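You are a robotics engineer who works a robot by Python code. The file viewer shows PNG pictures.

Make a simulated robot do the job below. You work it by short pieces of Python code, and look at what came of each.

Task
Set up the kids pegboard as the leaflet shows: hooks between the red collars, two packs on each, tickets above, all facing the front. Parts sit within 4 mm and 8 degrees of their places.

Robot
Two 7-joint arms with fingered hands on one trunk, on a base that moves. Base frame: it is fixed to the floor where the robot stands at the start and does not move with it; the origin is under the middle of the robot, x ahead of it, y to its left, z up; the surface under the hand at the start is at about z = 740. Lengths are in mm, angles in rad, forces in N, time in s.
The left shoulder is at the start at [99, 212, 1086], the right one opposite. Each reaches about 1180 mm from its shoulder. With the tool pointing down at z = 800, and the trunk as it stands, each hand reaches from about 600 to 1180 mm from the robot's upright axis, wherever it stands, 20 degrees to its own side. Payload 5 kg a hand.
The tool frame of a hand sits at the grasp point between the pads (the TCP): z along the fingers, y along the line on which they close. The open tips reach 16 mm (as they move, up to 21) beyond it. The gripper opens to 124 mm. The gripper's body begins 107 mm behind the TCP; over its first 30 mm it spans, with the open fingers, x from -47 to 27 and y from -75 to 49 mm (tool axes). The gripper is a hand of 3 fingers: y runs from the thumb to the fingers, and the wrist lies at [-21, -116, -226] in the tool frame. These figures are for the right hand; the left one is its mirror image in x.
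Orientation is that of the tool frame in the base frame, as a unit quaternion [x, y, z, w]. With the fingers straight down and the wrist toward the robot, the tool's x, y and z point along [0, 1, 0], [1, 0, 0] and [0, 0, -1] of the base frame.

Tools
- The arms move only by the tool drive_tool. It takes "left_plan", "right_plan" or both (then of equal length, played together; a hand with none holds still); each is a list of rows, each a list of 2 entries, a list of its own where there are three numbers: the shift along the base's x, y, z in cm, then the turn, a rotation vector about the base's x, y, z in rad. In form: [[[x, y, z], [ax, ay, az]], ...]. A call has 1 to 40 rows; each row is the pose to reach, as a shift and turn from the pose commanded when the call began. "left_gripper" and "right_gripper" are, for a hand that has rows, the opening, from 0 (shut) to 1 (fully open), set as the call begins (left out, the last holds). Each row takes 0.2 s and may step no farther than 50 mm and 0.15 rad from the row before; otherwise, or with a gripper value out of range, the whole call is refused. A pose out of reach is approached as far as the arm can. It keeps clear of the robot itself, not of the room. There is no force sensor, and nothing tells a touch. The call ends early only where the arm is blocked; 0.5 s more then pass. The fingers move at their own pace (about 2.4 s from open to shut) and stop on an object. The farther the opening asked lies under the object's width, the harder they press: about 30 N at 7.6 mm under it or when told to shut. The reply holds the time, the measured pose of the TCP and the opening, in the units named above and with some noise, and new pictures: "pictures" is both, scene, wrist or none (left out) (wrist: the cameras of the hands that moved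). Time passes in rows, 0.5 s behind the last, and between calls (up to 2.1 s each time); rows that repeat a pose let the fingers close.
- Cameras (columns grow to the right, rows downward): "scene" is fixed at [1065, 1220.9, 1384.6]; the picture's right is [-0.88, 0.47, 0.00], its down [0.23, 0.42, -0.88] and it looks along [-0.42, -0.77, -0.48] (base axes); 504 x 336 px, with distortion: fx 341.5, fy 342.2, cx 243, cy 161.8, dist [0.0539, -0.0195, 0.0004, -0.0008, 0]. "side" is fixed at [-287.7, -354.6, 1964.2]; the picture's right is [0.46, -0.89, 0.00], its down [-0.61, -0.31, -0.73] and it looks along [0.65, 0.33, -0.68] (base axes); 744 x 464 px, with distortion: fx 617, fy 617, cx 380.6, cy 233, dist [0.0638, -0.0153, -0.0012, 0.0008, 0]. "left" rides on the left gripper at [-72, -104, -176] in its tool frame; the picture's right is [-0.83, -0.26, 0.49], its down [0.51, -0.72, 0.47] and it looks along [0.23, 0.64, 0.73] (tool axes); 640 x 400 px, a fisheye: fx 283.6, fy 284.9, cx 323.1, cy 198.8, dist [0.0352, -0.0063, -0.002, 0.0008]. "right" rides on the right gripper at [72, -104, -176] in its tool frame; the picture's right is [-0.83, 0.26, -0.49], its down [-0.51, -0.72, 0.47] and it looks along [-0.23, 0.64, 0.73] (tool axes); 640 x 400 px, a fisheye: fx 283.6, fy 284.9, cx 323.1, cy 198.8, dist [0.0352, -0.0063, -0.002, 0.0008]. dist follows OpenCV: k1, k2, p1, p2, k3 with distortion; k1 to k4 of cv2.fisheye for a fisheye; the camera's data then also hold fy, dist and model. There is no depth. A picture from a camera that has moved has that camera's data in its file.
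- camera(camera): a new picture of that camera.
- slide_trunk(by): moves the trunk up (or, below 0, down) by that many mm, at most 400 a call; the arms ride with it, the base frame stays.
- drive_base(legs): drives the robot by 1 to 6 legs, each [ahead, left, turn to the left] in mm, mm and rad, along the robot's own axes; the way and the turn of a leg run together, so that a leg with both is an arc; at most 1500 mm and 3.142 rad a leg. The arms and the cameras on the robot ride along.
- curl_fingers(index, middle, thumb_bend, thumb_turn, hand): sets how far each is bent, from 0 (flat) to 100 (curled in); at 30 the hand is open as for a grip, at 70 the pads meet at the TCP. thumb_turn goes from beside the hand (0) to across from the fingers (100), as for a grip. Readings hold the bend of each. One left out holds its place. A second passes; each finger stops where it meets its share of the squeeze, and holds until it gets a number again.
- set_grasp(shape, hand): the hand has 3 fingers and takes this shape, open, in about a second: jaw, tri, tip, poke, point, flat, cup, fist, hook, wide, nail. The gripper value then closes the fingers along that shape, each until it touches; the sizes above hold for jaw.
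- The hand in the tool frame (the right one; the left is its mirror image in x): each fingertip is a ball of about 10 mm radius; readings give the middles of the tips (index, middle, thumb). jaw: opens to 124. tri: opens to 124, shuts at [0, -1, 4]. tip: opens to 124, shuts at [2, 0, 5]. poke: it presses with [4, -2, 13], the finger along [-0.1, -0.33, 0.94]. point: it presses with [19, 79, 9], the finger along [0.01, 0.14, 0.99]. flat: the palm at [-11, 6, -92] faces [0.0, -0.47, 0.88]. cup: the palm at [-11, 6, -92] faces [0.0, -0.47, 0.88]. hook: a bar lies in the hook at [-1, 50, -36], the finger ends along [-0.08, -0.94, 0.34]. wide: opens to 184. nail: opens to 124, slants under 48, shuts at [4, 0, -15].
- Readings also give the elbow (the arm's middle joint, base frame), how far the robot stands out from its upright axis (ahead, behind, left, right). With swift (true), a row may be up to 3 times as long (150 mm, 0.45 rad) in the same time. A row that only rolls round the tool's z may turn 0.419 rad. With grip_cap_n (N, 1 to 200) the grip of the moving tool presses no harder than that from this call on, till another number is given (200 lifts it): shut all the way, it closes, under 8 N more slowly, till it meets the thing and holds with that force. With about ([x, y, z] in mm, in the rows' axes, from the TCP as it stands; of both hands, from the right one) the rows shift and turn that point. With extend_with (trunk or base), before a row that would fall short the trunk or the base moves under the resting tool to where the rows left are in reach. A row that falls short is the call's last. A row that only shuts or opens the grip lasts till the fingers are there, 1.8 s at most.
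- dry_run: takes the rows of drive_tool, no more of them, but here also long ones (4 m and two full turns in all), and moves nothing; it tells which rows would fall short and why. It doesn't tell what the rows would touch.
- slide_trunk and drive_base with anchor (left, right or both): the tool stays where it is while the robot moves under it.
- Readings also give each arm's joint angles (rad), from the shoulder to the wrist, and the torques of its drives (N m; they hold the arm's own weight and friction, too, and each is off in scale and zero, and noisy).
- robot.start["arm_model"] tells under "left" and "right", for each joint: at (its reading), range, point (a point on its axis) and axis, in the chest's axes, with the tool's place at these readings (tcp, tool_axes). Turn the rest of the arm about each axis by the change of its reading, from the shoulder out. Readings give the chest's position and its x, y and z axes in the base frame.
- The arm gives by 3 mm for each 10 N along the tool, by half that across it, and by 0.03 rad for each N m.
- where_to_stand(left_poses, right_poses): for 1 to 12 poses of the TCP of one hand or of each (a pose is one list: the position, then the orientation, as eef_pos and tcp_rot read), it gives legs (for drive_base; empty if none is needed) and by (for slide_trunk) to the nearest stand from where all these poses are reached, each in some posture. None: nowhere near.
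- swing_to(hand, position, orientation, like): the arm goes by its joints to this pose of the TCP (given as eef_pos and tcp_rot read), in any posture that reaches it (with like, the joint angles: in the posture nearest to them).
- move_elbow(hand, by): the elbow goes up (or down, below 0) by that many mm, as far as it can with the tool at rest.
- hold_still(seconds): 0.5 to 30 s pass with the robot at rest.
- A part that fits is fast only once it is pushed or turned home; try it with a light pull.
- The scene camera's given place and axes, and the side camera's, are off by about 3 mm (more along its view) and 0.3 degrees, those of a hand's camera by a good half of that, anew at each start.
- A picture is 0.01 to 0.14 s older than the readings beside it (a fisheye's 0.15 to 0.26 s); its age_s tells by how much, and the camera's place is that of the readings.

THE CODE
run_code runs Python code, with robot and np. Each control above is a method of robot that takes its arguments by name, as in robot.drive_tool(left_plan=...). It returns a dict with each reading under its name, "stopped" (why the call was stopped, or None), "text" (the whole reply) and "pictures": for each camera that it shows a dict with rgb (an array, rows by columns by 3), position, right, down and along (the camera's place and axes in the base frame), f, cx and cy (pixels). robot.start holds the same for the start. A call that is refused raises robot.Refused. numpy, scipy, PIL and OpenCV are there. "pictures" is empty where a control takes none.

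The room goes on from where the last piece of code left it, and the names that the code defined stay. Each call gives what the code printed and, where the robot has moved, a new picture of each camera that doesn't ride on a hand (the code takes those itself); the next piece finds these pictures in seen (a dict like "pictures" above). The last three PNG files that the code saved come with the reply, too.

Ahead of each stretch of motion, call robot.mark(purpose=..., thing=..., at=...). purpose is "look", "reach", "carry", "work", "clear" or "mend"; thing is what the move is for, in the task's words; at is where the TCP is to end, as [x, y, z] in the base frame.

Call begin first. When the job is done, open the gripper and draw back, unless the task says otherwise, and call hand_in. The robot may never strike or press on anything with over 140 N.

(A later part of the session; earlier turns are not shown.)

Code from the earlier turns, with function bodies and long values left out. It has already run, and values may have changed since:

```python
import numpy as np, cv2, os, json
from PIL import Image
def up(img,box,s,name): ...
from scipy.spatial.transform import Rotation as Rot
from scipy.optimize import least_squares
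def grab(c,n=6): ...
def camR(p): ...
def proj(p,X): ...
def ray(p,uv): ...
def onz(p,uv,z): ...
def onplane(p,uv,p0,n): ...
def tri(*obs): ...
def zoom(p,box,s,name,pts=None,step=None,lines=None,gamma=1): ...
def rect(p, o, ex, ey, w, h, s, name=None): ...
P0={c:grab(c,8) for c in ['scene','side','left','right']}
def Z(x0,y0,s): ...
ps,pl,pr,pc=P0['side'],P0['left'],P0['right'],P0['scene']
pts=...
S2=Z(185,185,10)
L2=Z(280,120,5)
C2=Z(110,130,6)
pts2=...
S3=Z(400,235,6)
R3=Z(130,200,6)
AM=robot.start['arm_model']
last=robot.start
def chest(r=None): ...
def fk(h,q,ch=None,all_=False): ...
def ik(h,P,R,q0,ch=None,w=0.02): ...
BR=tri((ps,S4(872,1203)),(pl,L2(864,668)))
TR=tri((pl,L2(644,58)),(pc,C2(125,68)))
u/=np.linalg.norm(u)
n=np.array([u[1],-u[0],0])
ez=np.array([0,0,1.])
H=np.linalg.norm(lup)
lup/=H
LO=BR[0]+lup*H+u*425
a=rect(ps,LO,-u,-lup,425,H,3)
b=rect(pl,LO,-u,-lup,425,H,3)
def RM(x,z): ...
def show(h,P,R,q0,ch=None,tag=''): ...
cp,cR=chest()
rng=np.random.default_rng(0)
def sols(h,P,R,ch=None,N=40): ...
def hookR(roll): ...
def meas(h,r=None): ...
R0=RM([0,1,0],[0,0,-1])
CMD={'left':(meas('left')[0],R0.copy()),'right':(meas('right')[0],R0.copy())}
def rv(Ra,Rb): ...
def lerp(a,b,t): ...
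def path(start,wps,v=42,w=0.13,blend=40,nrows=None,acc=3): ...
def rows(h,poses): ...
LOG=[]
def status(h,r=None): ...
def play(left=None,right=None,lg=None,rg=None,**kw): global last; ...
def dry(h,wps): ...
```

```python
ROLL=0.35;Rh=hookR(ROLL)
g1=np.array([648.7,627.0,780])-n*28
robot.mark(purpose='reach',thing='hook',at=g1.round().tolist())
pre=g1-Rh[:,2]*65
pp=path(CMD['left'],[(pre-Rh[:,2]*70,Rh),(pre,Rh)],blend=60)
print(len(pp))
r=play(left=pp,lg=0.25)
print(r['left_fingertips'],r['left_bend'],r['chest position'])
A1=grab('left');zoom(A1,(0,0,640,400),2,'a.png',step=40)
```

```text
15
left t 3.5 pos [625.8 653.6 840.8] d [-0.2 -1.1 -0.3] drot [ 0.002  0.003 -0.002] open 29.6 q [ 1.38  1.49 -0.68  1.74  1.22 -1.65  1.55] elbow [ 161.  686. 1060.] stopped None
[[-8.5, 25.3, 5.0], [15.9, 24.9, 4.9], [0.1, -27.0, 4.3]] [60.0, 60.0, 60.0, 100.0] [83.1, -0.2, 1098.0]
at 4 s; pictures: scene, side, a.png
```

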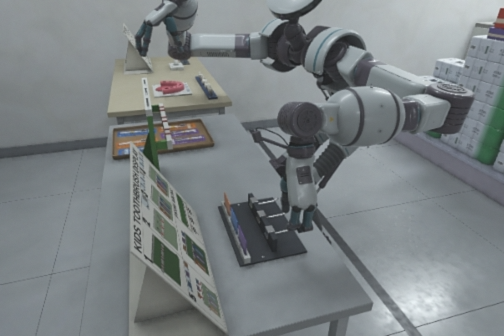

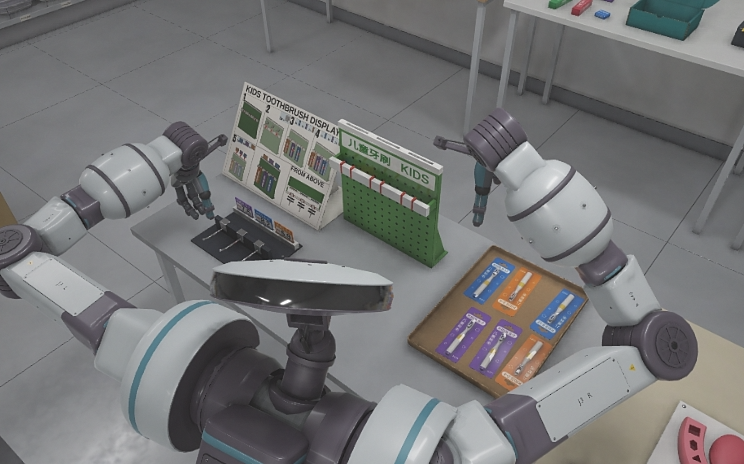

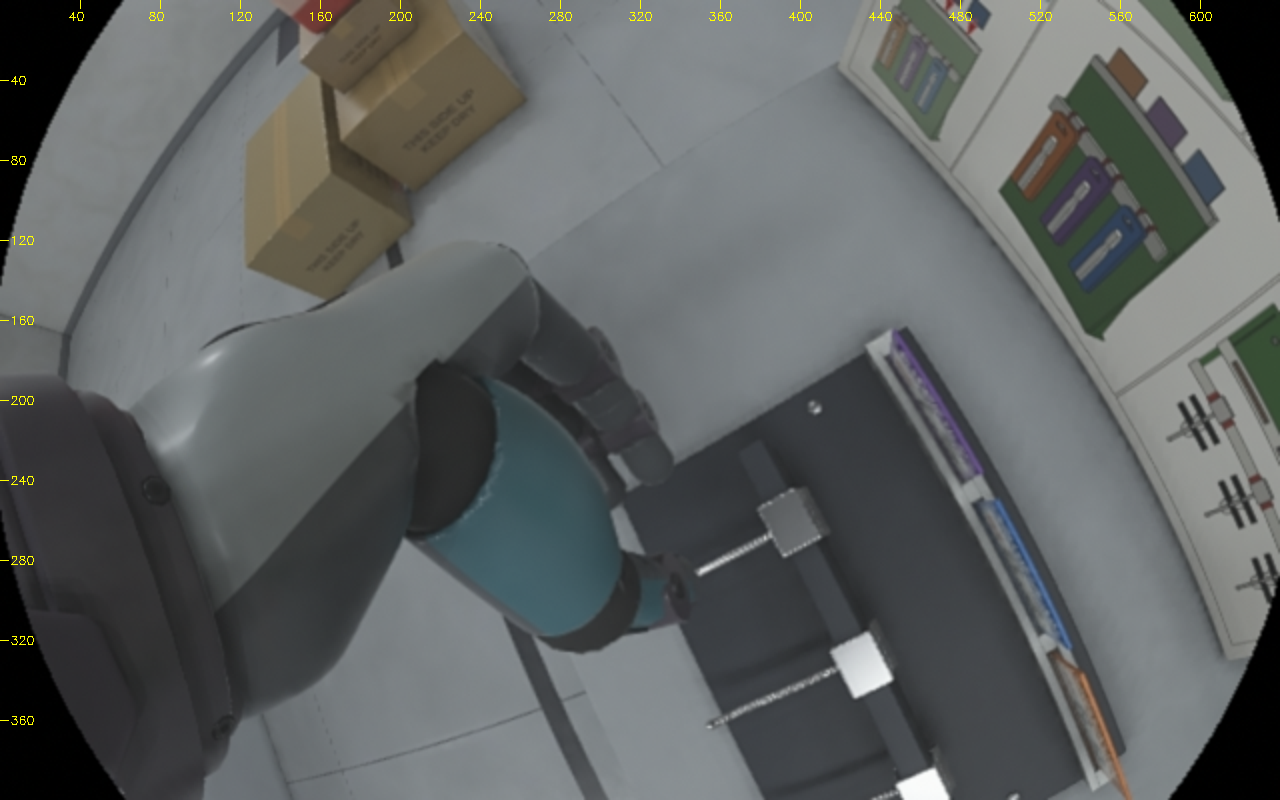

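```python
zoom(A1,(330,210,490,400),7,'a.png',gamma=.75)
im=rect(A1,LO-u*120-lup*150,-u,-lup,300,150,5,'b.png')
zoom(P0['scene'],(240,185,310,255),16,'c.png',gamma=.7)
```

```text
at 4 s; pictures: a.png, b.png, c.png
```

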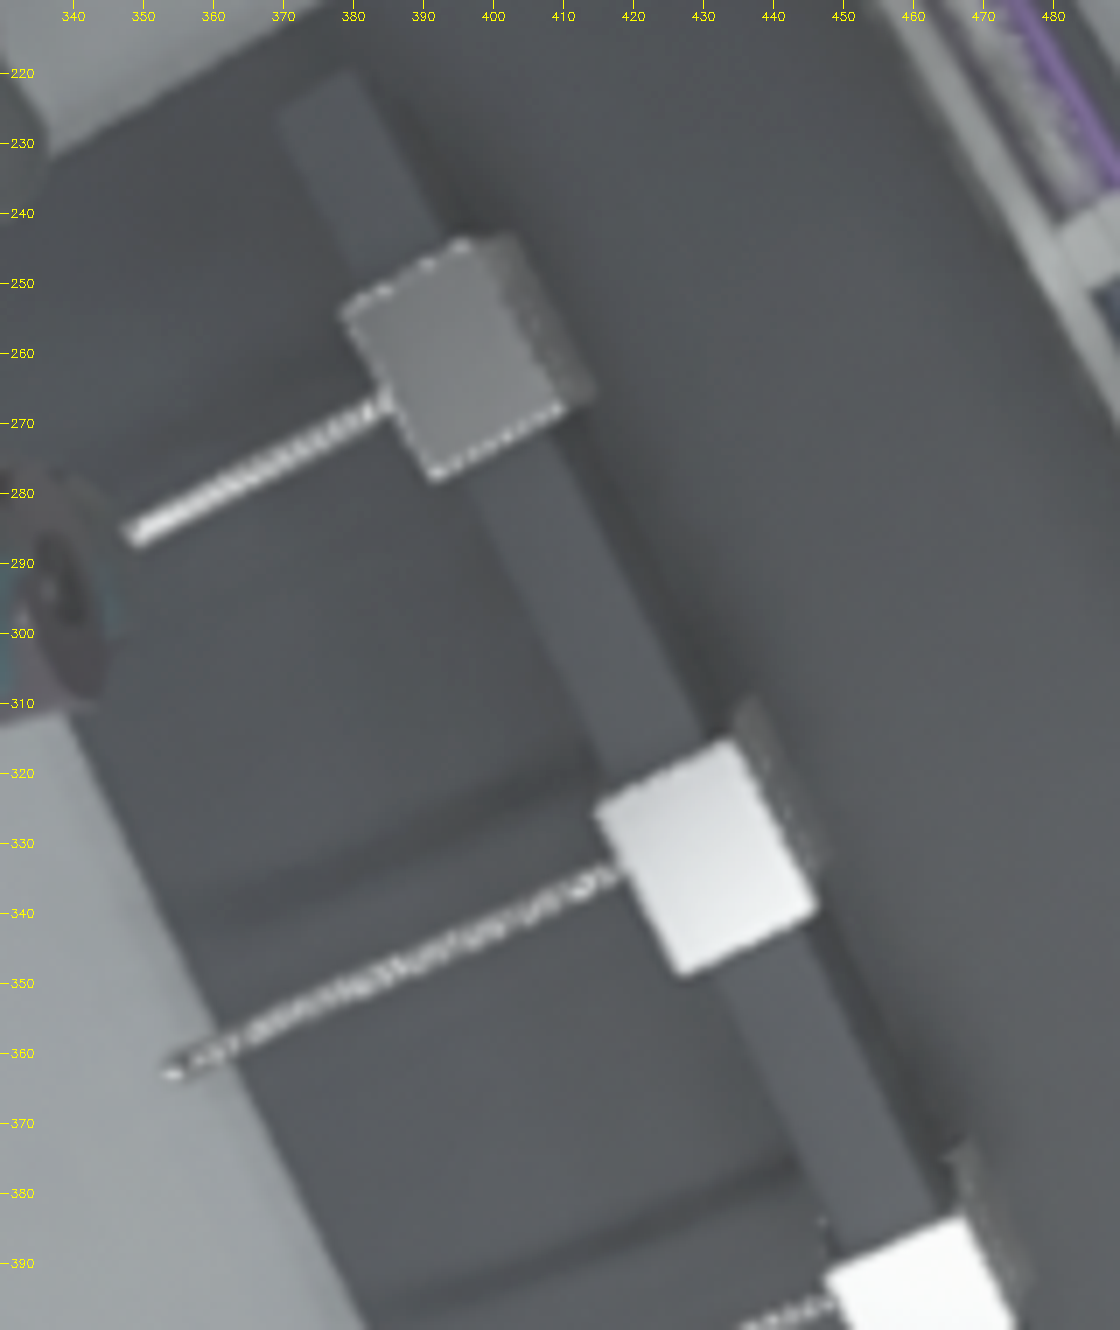

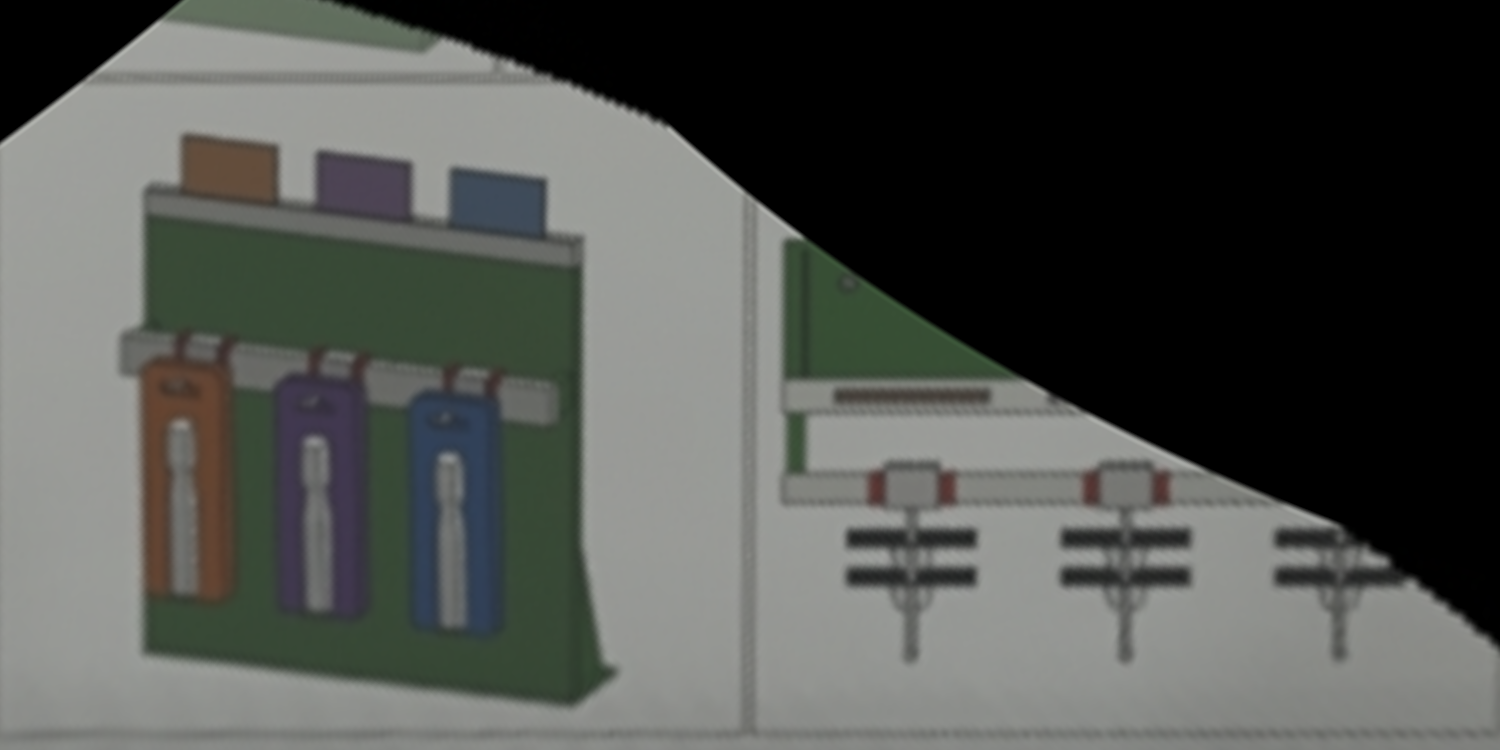

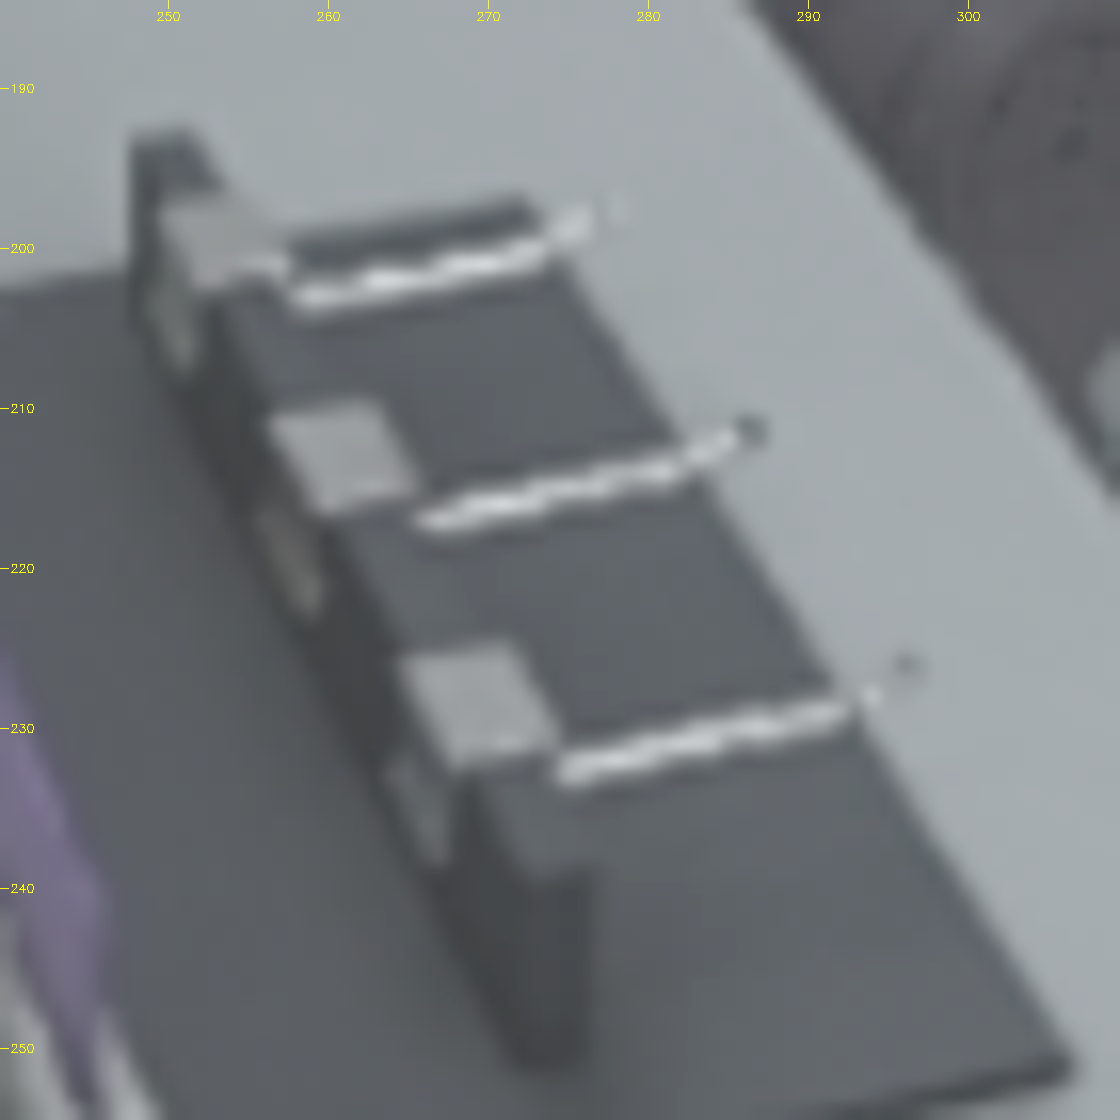

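```python
Za=Z(330,210,7);Zc=Z(240,185,16)
def nu(P): P=np.array(P);return np.array([P@n,P@u,P[2]]).round(1)
def W(a,b,z): return a*n+b*u+z*ez
c1=np.mean([Za(*p) for p in [(338,316),(470,238),(567,410),(434,485)]],0)
c2=np.mean([Za(*p) for p in [(593,812),(730,736),(819,908),(681,979)]],0)
for k,o in [('h1',[(A1,c1),(pl,L2(511,1136))]),('h1+',[(A1,c1),(pl,L2(511,1136)),(pc,Zc(478,706))]),('h1++',[(A1,c1),(ps,S2(400,366)),(pc,Zc(478,706))]),
   ('h2',[(A1,c2),(pl,L2(672,1102))]),('h2+',[(A1,c2),(pl,L2(672,1102)),(pc,Zc(345,458))]),('h2++',[(A1,c2),(ps,S2(568,473)),(pc,Zc(345,458))]),
   ('tip2',[(A1,Za(174,1071)),(pl,L2(709,1291)),(pc,Zc(750,432))]),('tip2',[(A1,Za(174,1071)),(ps,S2(354,650)),(pc,Zc(750,432))])]:
    X,e=tri(*o);print(k,X,nu(X),e)
for z in [796.5]:
    print([nu(onz(A1,Za(*p),z)) for p in [(338,316),(470,238),(567,410),(434,485)]])
    print([nu(onz(A1,Za(*p),z)) for p in [(593,812),(730,736),(819,908),(681,979)]])
    print('bar',[nu(onz(A1,Za(*p),z-2)) for p in [(274,115),(352,68),(597,770),(700,720),(833,1255),(935,1205)]])
print('lip',[nu(onz(A1,Za(*p),772)) for p in [(515,232),(599,392),(756,694),(829,858)]])
print('rod',[nu(onz(A1,Za(*p),779)) for p in [(135,535),(388,403),(174,1071),(400,965),(615,873)]])
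for uu,pp_ in [(749,[(562,772),(700,741),(840,712),(905,665)]),(679,[(425,521),(550,492),(680,466),(750,432)])]:
    print([nu(onplane(pc,Zc(*p),u*uu,u)) for p in pp_])
print(nu(g1))
```

```text
h1 [661.4 619.4 803.8] [516.2 744.7 803.8] [[0.1, 0.0], [-0.0, 0.0]]
h1+ [661.8 621.4 793.5] [516.2 746.8 793.5] [[0.6, -2.2], [0.6, 0.4], [0.1, -0.3]]
h1++ [661.2 622.9 795.6] [515.3 748.1 795.6] [[-1.3, -3.0], [1.1, 0.5], [0.6, -0.6]]
h2 [647.4 553.5 800.6] [516.4 677.4 800.6] [[0.8, -0.0], [-0.1, 0.3]]
h2+ [647.3 553.7 794.6] [516.2 677.5 794.6] [[0.7, -2.0], [0.5, 0.5], [-0.0, -0.3]]
h2++ [646.8 555.3 796.3] [515.4 679.  796.3] [[-1.0, -2.4], [0.8, 0.2], [0.4, -0.5]]
tip2 [570.9 570.1 784.2] [438.1 677.5 784.2] [[0.1, -1.6], [0.5, 0.1], [0.0, -0.3]]
tip2 [571.2 571.7 786.4] [438.1 679.1 786.4] [[-1.2, -2.4], [0.9, 0.3], [0.3, -0.6]]
[array([505.2, 757. , 796.5]), array([524.3, 757.5, 796.5]), array([524.9, 733.4, 796.5]), array([506.3, 733. , 796.5])]
[array([505.6, 688.1, 796.5]), array([524.4, 689. , 796.5]), array([524.7, 664.8, 796.5]), array([506.1, 664.2, 796.5])]
bar [array([509.6, 783.7, 794.5]), array([521.2, 783.9, 794.5]), array([508. , 692.3, 794.5]), array([521.8, 692.1, 794.5]), array([507.8, 621. , 794.5]), array([521.7, 621.6, 794.5])]
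lip [array([527.8, 757.8, 772. ]), array([527.6, 733.6, 772. ]), array([527.7, 688.2, 772. ]), array([526.6, 663.7, 772. ])]
rod [array([463.7, 745.4, 779. ]), array([502.9, 745.5, 779. ]), array([435. , 674.9, 779. ]), array([470.6, 676.9, 779. ]), array([501.7, 676.3, 779. ])]
[array([501.5, 749. , 777. ]), array([476.6, 749. , 777.9]), array([451. , 749. , 778.3]), array([439.6, 749. , 785.9])]
[array([501.1, 679. , 777.5]), array([477.2, 679. , 778.9]), array([452.1, 679. , 779.5]), array([438.8, 679. , 784.3])]
[474.2 749.5 780. ]
at 4 s; pictures: none, as the robot has not moved
```

```python
rodp=W(479.5,746.3,778.5)
g1=rodp-Rh[:,2]*3.5+Rh[:,1]*0.5
r=play(left=path(CMD['left'],[(g1,Rh)],v=25))
A2=grab('left');tips=np.array(r['left_fingertips']);pm,Rm=meas('left')
def circ(p,c,rad):
    v=c-p['position'];v/=np.linalg.norm(v);a=np.cross(v,[0.3,0.2,1]);a/=np.linalg.norm(a);b=np.cross(v,a)
    t=np.linspace(0,2*np.pi,40);return proj(p,c+rad*(np.cos(t)[:,None]*a+np.sin(t)[:,None]*b))
zoom(A2,(270,190,450,340),7,'a.png',gamma=.75,lines=[circ(A2,pm+Rm@t,10) for t in tips],pts=proj(A2,[rodp,W(515.3,746.3,796.5)]))
```

```text
left t 5.2 pos [626.  629.9 781.1] d [-0.2 -0.4 -0.5] drot [ 0.002  0.003 -0.002] open 29.6 q [ 1.31  1.48 -0.72  1.77  1.19 -1.56  1.63] elbow [ 165.  686. 1047.] stopped None
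at 5 s; pictures: scene, side, a.png
```

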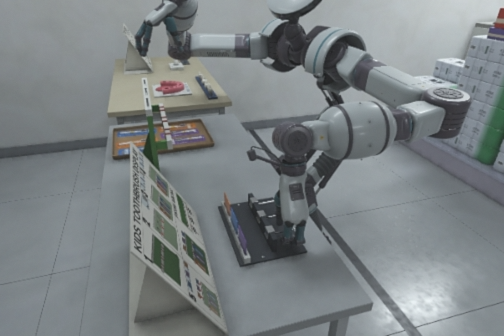

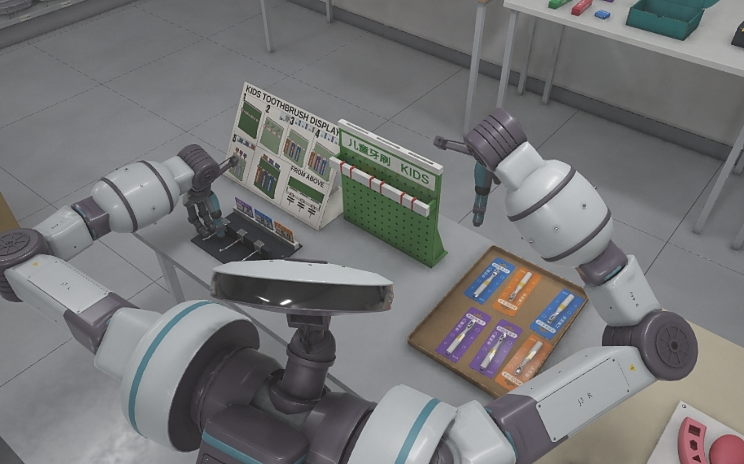

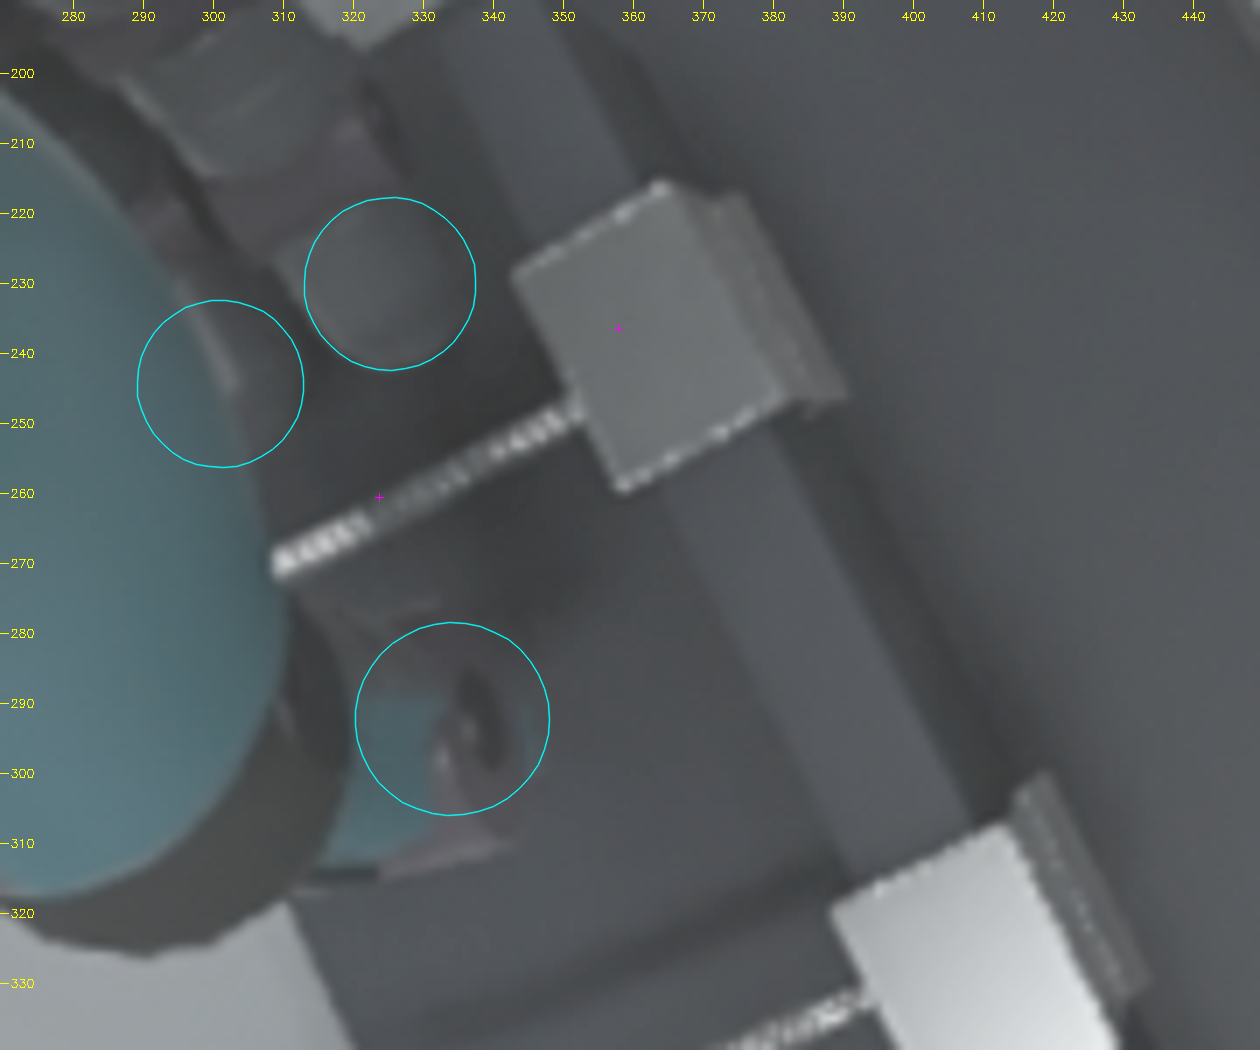

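```python
Zb=Z(270,190,7)
d1=[(510,273),(665,178),(787,401),(620,494)];d2=[(829,910),(1006,822)]
for a,b in zip([(338,316),(470,238),(567,410),(434,485),(593,812),(730,736),(515,232),(599,392),(756,694),(829,858)],d1+d2+[(740,190),(850,395),(1046,770),(1153,987)]):
    X,e=tri((A1,Za(*a)),(A2,Zb(*b)));print(nu(X),e)
print([nu(onz(A2,Zb(*p),796.5)) for p in d1+d2])
print(A1['position'],A2['position'],A1['along'],A2['along'],A1['age_s'],A2['age_s'])
zoom(A2,(0,0,640,400),2,'a.png',step=40)
```

```text
[504.4 758.7 785.1] [[0.8, -1.0], [-1.0, 1.3]]
[524.2 758.8 787.8] [[0.6, -0.7], [-0.7, 0.8]]
[524.1 733.7 782.3] [[0.3, -0.4], [-0.4, 0.6]]
[504.5 733.3 783.3] [[0.3, -0.5], [-0.4, 0.7]]
[502.2 684.5 772.7] [[0.2, -0.8], [-0.3, 1.0]]
[522.1 684.3 767.1] [[0.2, -0.6], [-0.3, 0.7]]
[528.1 758.6 766.8] [[0.5, -0.5], [-0.6, 0.6]]
[527.  733.9 755.9] [[0.4, -0.4], [-0.4, 0.5]]
[527.2 686.4 758.1] [[0.3, -0.6], [-0.4, 0.8]]
[522.6 649.5 714.6] [[0.0, -0.2], [-0.0, 0.3]]
[array([508.2, 756.3, 796.5]), array([526.2, 756.7, 796.5]), array([526.5, 732.2, 796.5]), array([508.2, 732.1, 796.5]), array([508.4, 688. , 796.5]), array([526.7, 688.2, 796.5])]
[ 688.1  600.4 1041.7] [689.7 577.8 981.6] [-0.152   0.3961 -0.9055] [-0.1519  0.3954 -0.9058] 0.218 0.212
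at 5 s; pictures: a.png
```

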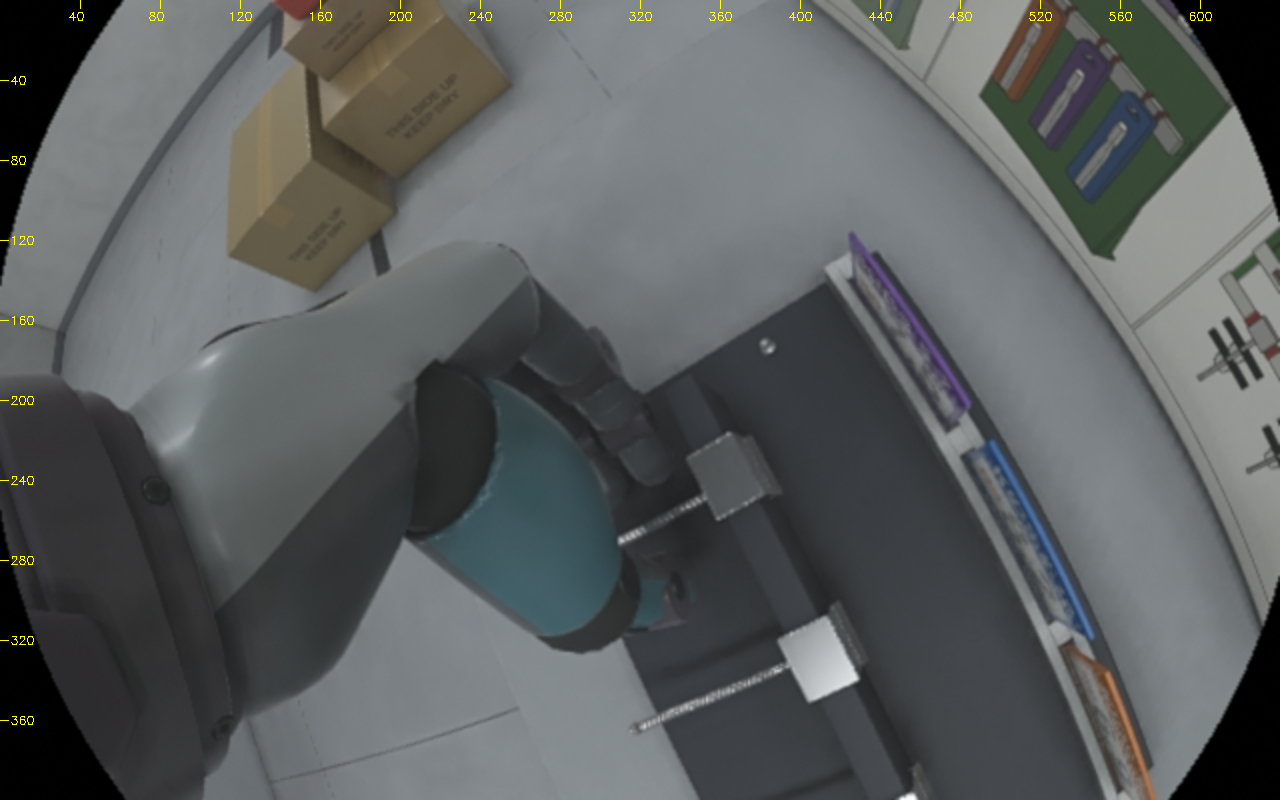

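```python
A2b=grab('left')
print(A2b['position'],A2b['along'],A2b['right'],A2['right'],A2b['age_s'])
g=lambda p:cv2.cvtColor(p['rgb'],cv2.COLOR_RGB2GRAY).astype(np.float32)
for box in [(340,200,460,380),(130,20,260,140),(480,0,620,140)]:
    x0,y0,x1,y1=box
    print(cv2.phaseCorrelate(g(A2)[y0:y1,x0:x1].copy(),g(A2b)[y0:y1,x0:x1].copy()))
for r in LOG: print(r['text'])
a=rect(A1,W(620,830,748),-u,-n,260,200,4);b=rect(A2b,W(620,830,748),-u,-n,260,200,4);c=rect(pl,W(620,830,748),-u,-n,260,200,4)
Image.fromarray(np.vstack([a,b])).save('a.png');Image.fromarray(c).save('b.png')
```

```text
[689.7 577.8 981.6] [-0.1519  0.3954 -0.9058] [ 0.7225 -0.581  -0.3748] [ 0.7225 -0.581  -0.3748] 0.212
((-0.012849041821098695, 0.009755348221432314), 0.9911641013180768)
((0.48866903994405675, -0.00643887635394691), 1.0089640839894614)
((-0.012765647696753035, -0.011469440692195576), 1.005757020763409)
time: 3.5
left_eef_pos: [625.8, 653.6, 840.8]
left_tcp_rot: [0.105, 0.979, -0.172, -0.02]
left_opening: 29.6
left_shape: jaw
left_bend: [60.0, 60.0, 60.0, 100.0]
left_fingertips: [[-8.5, 25.3, 5.0], [15.9, 24.9, 4.9], [0.1, -27.0, 4.3]]
left_joint angles: [1.381, 1.491, -0.684, 1.737, 1.223, -1.648, 1.55]
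left_joint torques: [21.8, 28.45, 20.85, 4.49, -0.66, 0.33, 0.04]
left_elbow: [161.4, 685.9, 1059.5]
right_eef_pos: [696.8, -107.2, 1128.3]
right_tcp_rot: [0.706, 0.708, -0.001, 0.001]
right_opening: 123.7
right_shape: jaw
right_bend: [30.0, 30.0, 30.0, 97.0]
right_fingertips: [[9.4, 71.2, 3.8], [-15.5, 72.2, 5.0], [0.1, -71.9, 2.1]]
right_joint angles: [2.124, 0.621, -0.831, 2.004, 1.117, -2.011, 1.061]
right_joint torques: [27.92, 0.72, 11.81, -0.12, -0.3, 0.18, 0.04]
right_elbow: [504.2, -467.7, 1078.7]
left joints allow a turn about the tool's z of: [3.142, -0.524]
trunk travel left (down, up): [-275.0, 288.0]
robot x, y, heading: [-2.4, -1.5, -0.002]
stands out: [792.0, 297.0, 771.0, 561.0]
chest position: [83.1, -0.2, 1098.0]
chest axes: [[0.8072, 0.0, -0.5903], [0.0, 1.0, 0.0], [0.5903, 0.0, 0.8072]]
time: 5.2
left_eef_pos: [626.0, 629.9, 781.1]
left_tcp_rot: [0.105, 0.979, -0.172, -0.02]
left_opening: 29.6
left_shape: jaw
left_bend: [60.0, 60.0, 60.0, 100.0]
left_fingertips: [[-8.5, 25.3, 5.0], [15.9, 24.9, 4.9], [0.1, -27.0, 4.3]]
left_joint angles: [1.306, 1.475, -0.719, 1.773, 1.19, -1.562, 1.627]
left_joint torques: [21.87, 31.55, 20.8, 3.92, -0.75, 0.29, 0.15]
left_elbow: [164.6, 686.5, 1047.1]
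right_eef_pos: [696.8, -107.3, 1128.2]
right_tcp_rot: [0.706, 0.708, -0.001, 0.001]
right_opening: 123.7
right_shape: jaw
right_bend: [30.0, 30.0, 30.0, 97.0]
right_fingertips: [[9.4, 71.2, 3.8], [-15.5, 72.2, 5.0], [0.1, -71.9, 2.1]]
right_joint angles: [2.124, 0.621, -0.831, 2.004, 1.117, -2.011, 1.061]
right_joint torques: [28.34, -0.06, 12.12, -0.9, -0.15, 0.23, -0.15]
right_elbow: [504.2, -467.7, 1078.7]
left joints allow a turn about the tool's z of: [3.316, -1.92]
trunk travel left (down, up): [-275.0, 288.0]
robot x, y, heading: [-2.4, -1.5, -0.002]
stands out: [792.0, 297.0, 761.0, 561.0]
chest position: [83.2, -0.3, 1098.0]
chest axes: [[0.8072, 0.0, -0.5903], [0.0, 1.0, 0.0], [0.5903, 0.0, 0.8072]]
at 5 s; pictures: a.png, b.png
```

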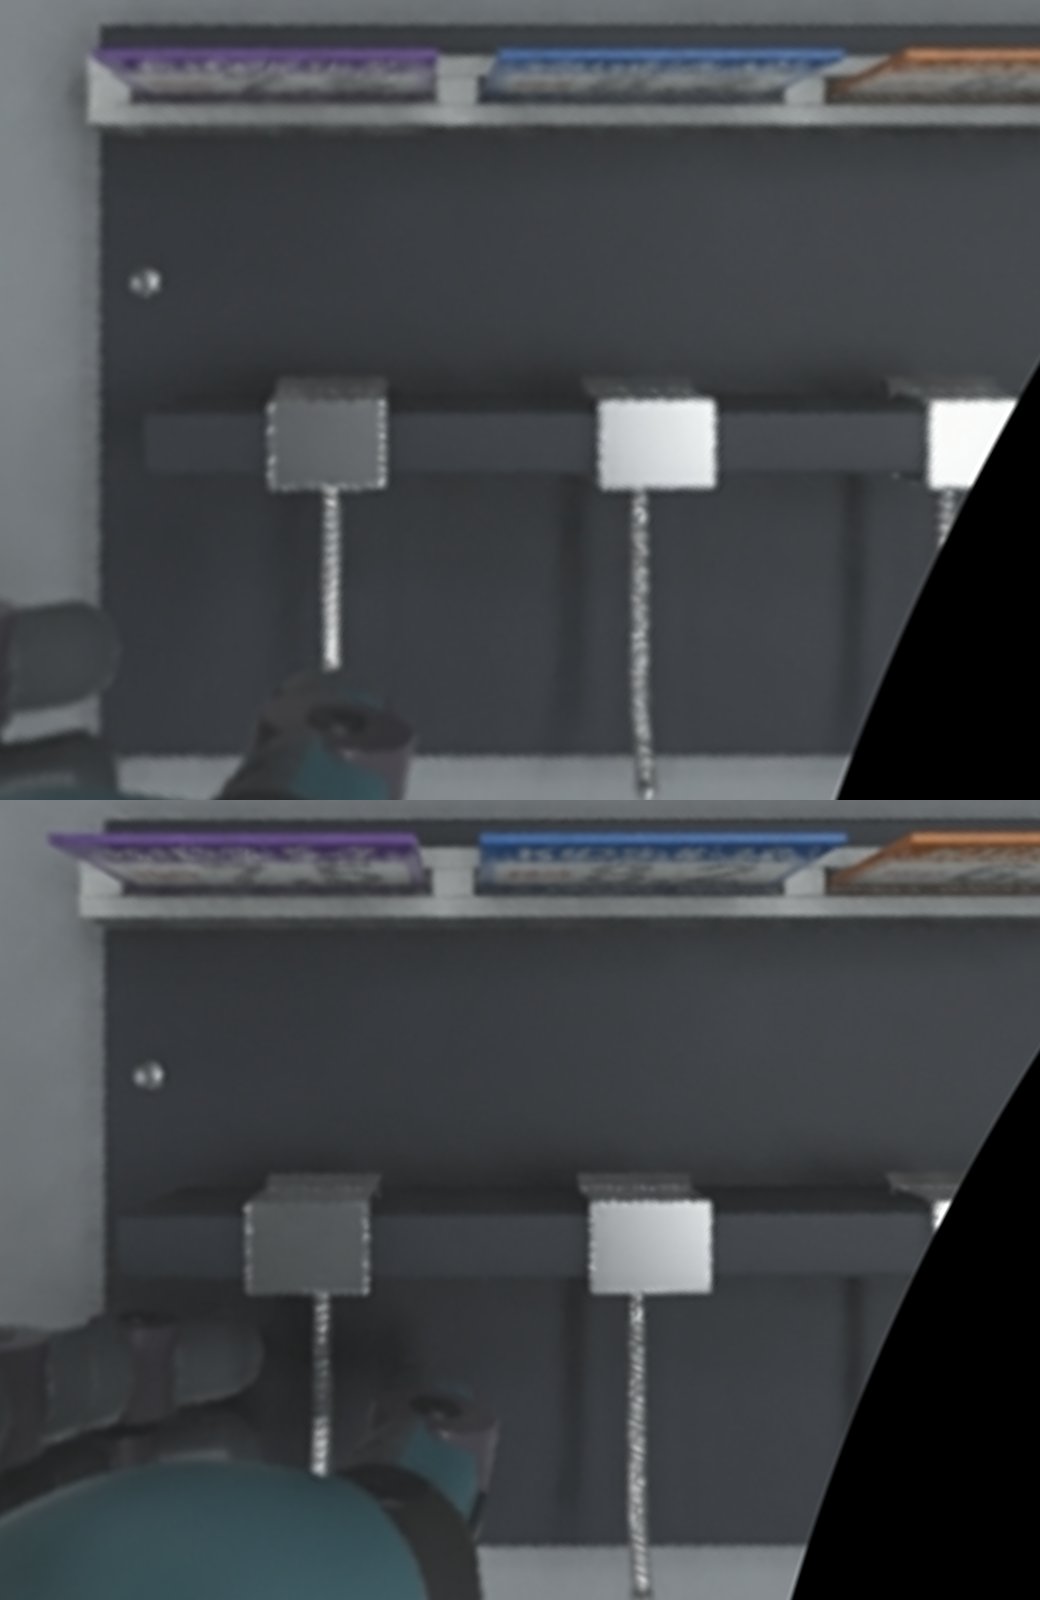

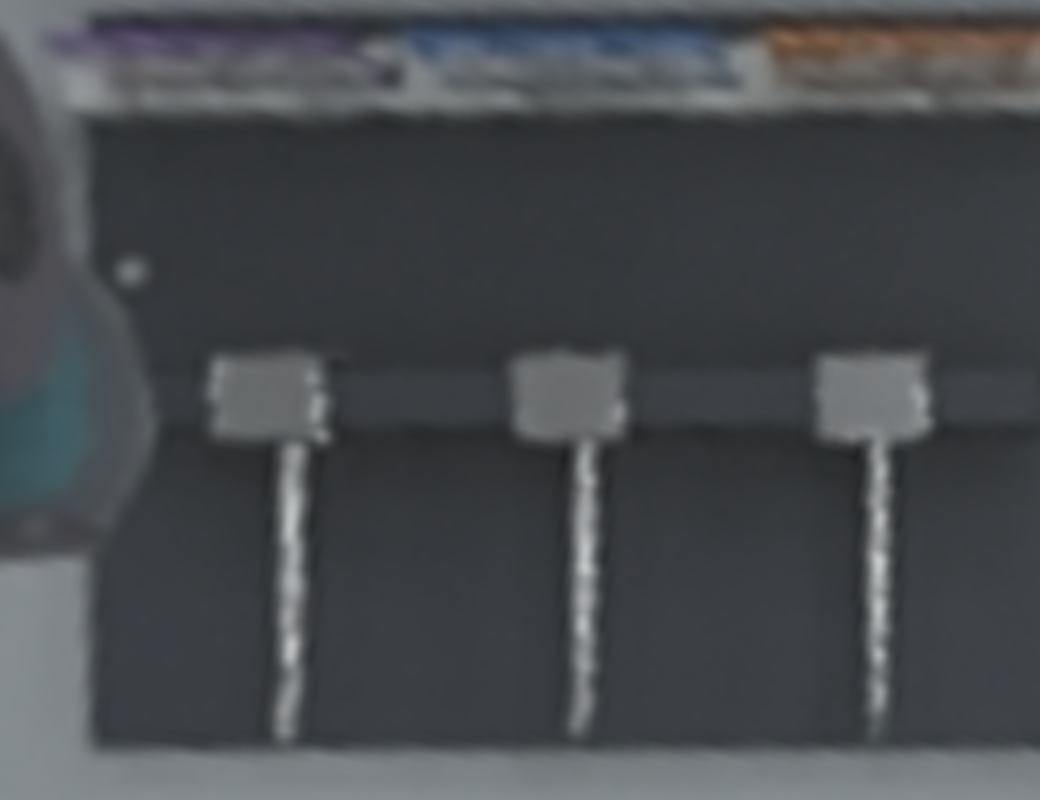

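```python
VIEWS={'ps':(ps,'side'),'pl':(pl,'left'),'pr':(pr,'right'),'pc':(pc,'scene'),'A1':(A1,'left'),'A2':(A2,'left')}
OBS={}
def add(k,v,uv,s=0.4): OBS.setdefault(k,[]).append((v,np.array(uv,float),s))
for k,v in pts.items():
    if k.startswith('rail bot') or k in('top FL','top BL'): continue
    for nm,uv in zip(['ps','pl','pr'],v):
        if uv is not None: add(k,nm,uv,.5)
for k,v in pts2.items():
    if 'root' in k or 'tick' in k: continue
    for nm,uv in zip(['ps','pl','pc'],v):
        if uv is not None: add(k,nm,uv,.4)
for k,a,b in [('blue hole',(620,182),(832,215)),('or hole',(630,432),(820,620)),('pur hole',(470,485),(622,703)),('pur2 hole',(657,562),(838,808)),('blue yel',(517,288),(703,385)),('or yel',(728,298),(942,410)),('pur yel',(364,610),(476,930)),('pur2 yel',(560,697),(720,1046))]:
    add(k,'ps',S3(*a));add(k,'pr',R3(*b))
add('h1top','A1',c1);add('h2top','A1',c2);add('h2tip','A1',Za(174,1071))
add('h1top','A2',np.mean([Zb(*p) for p in d1],0))
def fromrect(p,a,b): return proj(p,W(620,830,748)-u*a/4-n*b/4)[0]
add('h2top','A2',fromrect(A2,650.5,1246-800));add('h2tip','A2',fromrect(A2,643,1592-800),.7)
add('screwL','A1',fromrect(A1,146,282));add('screwL','A2',fromrect(A2,149,276));add('screwL','pl',fromrect(pl,131,271));add('screwL','pc',C2(919,761))
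add('plate BL','A1',fromrect(A1,101,26));add('plate BL','A2',fromrect(A2,106,20));add('plate BL','pl',fromrect(pl,92,16),.7);add('plate BL','pc',C2(783,818),.6)
add('tpTL','A1',fromrect(A1,92,49));add('tpTL','A2',fromrect(A2,48,35));add('tpTL','ps',S2(500,118));add('tpTL','pl',fromrect(pl,42,40),.7)
add('tbTR','A1',fromrect(A1,847,52));add('tbTR','A2',fromrect(A2,848,36));add('tbTR','ps',S2(868,338),.6)
# leaflet features by template matching in the rectified plane
def rgray(p): return cv2.cvtColor(rect(p,LO,-u,-lup,425,H,2),cv2.COLOR_RGB2GRAY).astype(np.float32)
G={k:rgray(VIEWS[k][0]) for k in ['ps','pl','A1','A2']}
def sub(m):
    y,x=np.unravel_index(m.argmax(),m.shape)
    if 0<x<m.shape[1]-1 and 0<y<m.shape[0]-1:
        return np.array([x+.5*(m[y,x-1]-m[y,x+1])/(m[y,x-1]-2*m[y,x]+m[y,x+1]),y+.5*(m[y-1,x]-m[y+1,x])/(m[y-1,x]-2*m[y,x]+m[y+1,x])]),m[y,x]
    return None,0
for i,(a,b) in enumerate([(310,470),(355,480),(420,490),(440,545),(300,530),(590,510),(120,540),(675,510)]):
    T=cv2.GaussianBlur(G['ps'],(0,0),1)[b-28:b+28,a-28:a+28];X=lambda a,b:LO-u*a/2-lup*b/2
    add(f'lf{i}','ps',proj(ps,X(a,b))[0])
    for k in ['pl','A1','A2']:
        S_=cv2.GaussianBlur(G[k],(0,0),2)[b-48:b+48,a-48:a+48]
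        if S_.shape!=(96,96) or (S_[10:-10,10:-10]<3).mean()>0.02: continue
        d,sc=sub(cv2.matchTemplate(S_,T,cv2.TM_CCOEFF_NORMED))
        print(i,k,d if d is None else (d-20).round(1),round(float(sc),2))
        if sc>.85: add(f'lf{i}',k,proj(VIEWS[k][0],X(a+d[0]-20,b+d[1]-20))[0],.5)
def adj(p,c):
    q=dict(p);R=camR(p);q['position']=p['position']+R.T@c[:3];R2=Rot.from_rotvec(c[3:]).as_matrix()@R
    q['right'],q['down'],q['along']=R2;return q
CAL={k:np.zeros(6) for k in ['side','scene','left','right']};VC={}
def BA(sp=.5,sr=.0015,extra=None,verbose=True):
    keys=[k for k in OBS if len(OBS[k])>1];cams=list(CAL);hv=[v for v in VIEWS if VIEWS[v][1] in('left','right')]
    X0=np.array([tri(*[(adj(VIEWS[v][0],CAL[VIEWS[v][1]]),uv) for v,uv,s in OBS[k]])[0] for k in keys])
    byv={v:[(i,uv,s) for i,k in enumerate(keys) for vv,uv,s in OBS[k] if vv==v] for v in VIEWS}
    byv={v:(np.array([a[0] for a in o],int),np.array([a[1] for a in o]),np.array([a[2] for a in o])) for v,o in byv.items() if o}
    sc=np.array([1,1,1,1e-3,1e-3,1e-3])
    def un(x):
        C={c:x[6*i:6*i+6]*sc for i,c in enumerate(cams)};V={v:x[24+6*i:30+6*i]*sc for i,v in enumerate(hv)};return C,V,x[24+6*len(hv):].reshape(-1,3)
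    def f(x):
        C,V,X=un(x);r=[]
        for v,(ii,uv,s) in byv.items():
            p=adj(VIEWS[v][0],C[VIEWS[v][1]]+V.get(v,0));r.append(((proj(p,X[ii])-uv)/s[:,None]).ravel())
        for c in cams: r.append(C[c]/(np.array([2.5,2.5,4,.004,.004,.004]) if c in('side','scene') else np.array([1.3,1.3,2,.0025,.0025,.0025])))
        for v in hv: r.append(V[v]/np.array([sp,sp,sp,sr,sr,sr]))
        if extra: r.append(extra(C,dict(zip(keys,X))))
        return np.concatenate(r)
    x0=np.r_[np.concatenate([CAL[c]/sc for c in cams]),np.zeros(6*len(hv)),X0.ravel()]
    s=least_squares(f,x0,loss='soft_l1',f_scale=2.);C,V,X=un(s.x);CAL.update(C);VC.update(V)
    sd=np.sqrt(np.diag(np.linalg.inv(s.jac.T@s.jac)));SD=dict(zip(keys,un(sd)[2]))
    if verbose:
        print('rms',np.sqrt(np.mean(s.fun**2)))
        for c in cams: print(c,(C[c]/sc).round(1),sd[6*cams.index(c):6*cams.index(c)+6].round(1))
        for v in hv: print(v,(V[v]/sc).round(1))
    return dict(zip(keys,X)),SD
PT,SD=BA()
for k in PT: print(k,nu(PT[k]),SD[k].round(1))
```

```text
0 pl [12.3  1. ] 0.87
0 A1 [17.2  7.5] 0.93
1 pl [10.8 -1.1] 0.96
1 A1 [17.   6.4] 0.96
1 A2 [18.6  5.3] 0.95
2 pl [11.6  2.6] 0.92
2 A1 [17.5  7.7] 0.95
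2 A2 [18.6  6.3] 0.95
3 pl [ 9.3 -5.3] 0.97
3 A1 [16.4  5.7] 0.97
3 A2 [17.3  3.8] 0.97
4 pl [12.  -4.4] 0.98
4 A1 [16.7  6.8] 0.98
4 A2 [18.7  5. ] 0.98
5 pl [ 9.4 -1.4] 0.82
5 A1 [16.   7.1] 0.95
6 pl None 0.0
6 A1 [17.4  5.9] 0.85
7 pl [10.1 -1.7] 0.86
7 A1 [16.2  7.2] 0.95
rms 0.4479676104070063
side [ 0.7  0.4  0.2  2.9 -3.1 -1.5] [2.2 2.2 2.8 1.4 1.4 1.9]
scene [-0.2  0.4  1.8  1.3  1.4  0.2] [2.1 2.2 3.4 2.4 2.1 3.4]
left [ 0.5 -0.7 -0.1 -0.5 -3.   0.5] [1.  1.  1.3 1.9 2.1 1.8]
right [ 1.4  0.2 -0.7 -0.5 -0.7  1.7] [1.1 1.  1.5 2.1 2.  1.9]
pl [ 0.2  0.2  0.1  0.4 -1.1 -0.2]
pr [ 0.2  0.  -0.  -0.2 -0.2  0.6]
A1 [ 0.5 -0.2  0.2 -0.5 -0.8  1.3]
A2 [-0.7 -0.1 -0.3 -0.   0.9 -0.8]
top FR [ 776.   215.  1077.9] [1.4 1.1 1.7]
top BR [ 791.5  214.1 1078.8] [1.5 1.2 1.7]
rail top FL [734.4 533.6 984.4] [1.4 1.1 1.9]
rail top BL [748.5 534.3 984.5] [1.4 1.1 1.9]
rail top FR [735.1 215.9 983.6] [1.3 1.1 1.9]
rail top BR [748.9 215.9 982.9] [1.4 1.1 1.9]
base FR [778.1 215.3 740.6] [1.8 1.3 2.7]
base FL [778.3 533.9 741.5] [1.9 1.4 2.8]
c1 [735.3 491.6 987.6] [1.3 1.1 1.8]
c2 [735.5 458.3 987.4] [1.3 1.1 1.8]
c3 [734.7 391.7 987.5] [1.2 1.1 1.8]
c4 [734.5 358.3 987.2] [1.2 1.1 1.8]
c5 [734.9 292.4 987.6] [1.3 1.1 1.8]
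c6 [734.8 258.8 987.1] [1.3 1.1 1.8]
s1l [ 785.1  511.1 1077.3] [1.4 1.1 1.7]
s1r [ 783.5  438.9 1078.8] [1.3 1.1 1.7]
s2l [ 784.2  411.  1078.3] [1.3 1.1 1.6]
s2r [ 784.   338.6 1078.6] [1.3 1.2 1.6]
s3l [ 784.1  310.5 1077.7] [1.3 1.2 1.6]
s3r [ 783.8  238.7 1078.7] [1.4 1.2 1.7]
h1top [517.  745.7 791.5] [0.9 0.9 1.8]
h2top [517.2 675.8 791.8] [0.9 0.9 1.8]
h3top [517.  605.3 792. ] [1.1 1.  1.9]
h1tip [437.4 745.1 780.7] [1.1 1.1 1.9]
h2tip [438.9 675.8 781. ] [1.  0.9 1.8]
h3tip [438.  605.3 782.4] [1.1 1.1 2.4]
plate FL [432.9 805.6 743.6] [1.1 1.2 2. ]
plate BR [616.4 545.3 743.8] [1.3 1.1 2.1]
plate FR [432.6 545.2 744.4] [1.2 1.2 2.6]
blue hole [913.1  70.3 738.8] [3.2 1.5 4.2]
or hole [780.7 -12.1 747.4] [2.2 1.5 3.3]
pur hole [715.8  25.7 744.4] [1.9 1.4 3.1]
pur2 hole [732.2 -54.3 741.5] [2.  1.6 3.1]
blue yel [822.2  68.8 746. ] [2.5 1.5 3.7]
or yel [874.3  -5.8 747.1] [2.7 1.6 3.7]
pur yel [627.1  21.6 752.9] [1.6 1.4 2.8]
pur2 yel [641.6 -61.6 751.7] [1.7 1.5 2.8]
screwL [551.9 794.  746.2] [1. 1. 2.]
plate BL [617.2 806.1 743.1] [1.1 1.  2.2]
tpTL [598.1 792.9 804. ] [1.2 1.1 2.4]
tbTR [597.6 640.4 804.7] [1.  1.1 2.3]
lf0 [721.8 821.3 800.4] [2.3 1.3 3. ]
lf1 [719.8 798.9 796.2] [2.  1.1 2.4]
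lf2 [716.1 765.7 792.4] [1.8 1.  2.3]
lf3 [703.6 756.5 768.2] [1.7 1.  2.5]
lf4 [707.7 827.2 773.5] [2.1 1.3 2.8]
lf5 [711.6 681.3 783.7] [1.5 1.  2.2]
lf7 [711.4 638.6 784.1] [1.3 1.  2. ]
at 5 s; pictures: none, as the robot has not moved
```

```python
def cal(p,h): return adj(p,CAL[h])
rodp=W(480.5,745.7,774.0)
g1=rodp-Rh[:,2]*3.5+Rh[:,1]*0.5
r=play(left=[(g1,Rh)])
r=play(left=[(g1,Rh)]*2,lg=0)
print(r['left_fingertips'],r['left_bend'])
A3=grab('left',4);pm,Rm=meas('left')
A3c=cal(A3,'left')
zoom(A3c,(270,190,450,340),7,'a.png',gamma=.75,lines=[circ(A3c,pm+Rm@t,10) for t in np.array(r['left_fingertips'])],pts=proj(A3c,[PT['h1top'],PT['h2top']]))
```

```text
left t 5.8 pos [627.5 630.9 776.9] d [ 0.4  1.4 -0.2] drot [ 0.003  0.004 -0.004] open 29.6 q [ 1.3   1.47 -0.72  1.77  1.18 -1.56  1.63] elbow [ 164.  686. 1045.] stopped None
left t 7.9 pos [627.2 631.1 777.1] d [ 0.1  1.6 -0. ] drot [ 0.003  0.004 -0.004] open 0.0 q [ 1.3   1.47 -0.72  1.77  1.18 -1.56  1.63] elbow [ 164.  686. 1045.] stopped None
[[-7.5, 4.9, 3.7], [15.4, 3.1, 3.3], [1.4, -4.0, 1.0]] [71.0, 72.0, 72.0, 100.0]
at 8 s; pictures: scene, side, a.png
```

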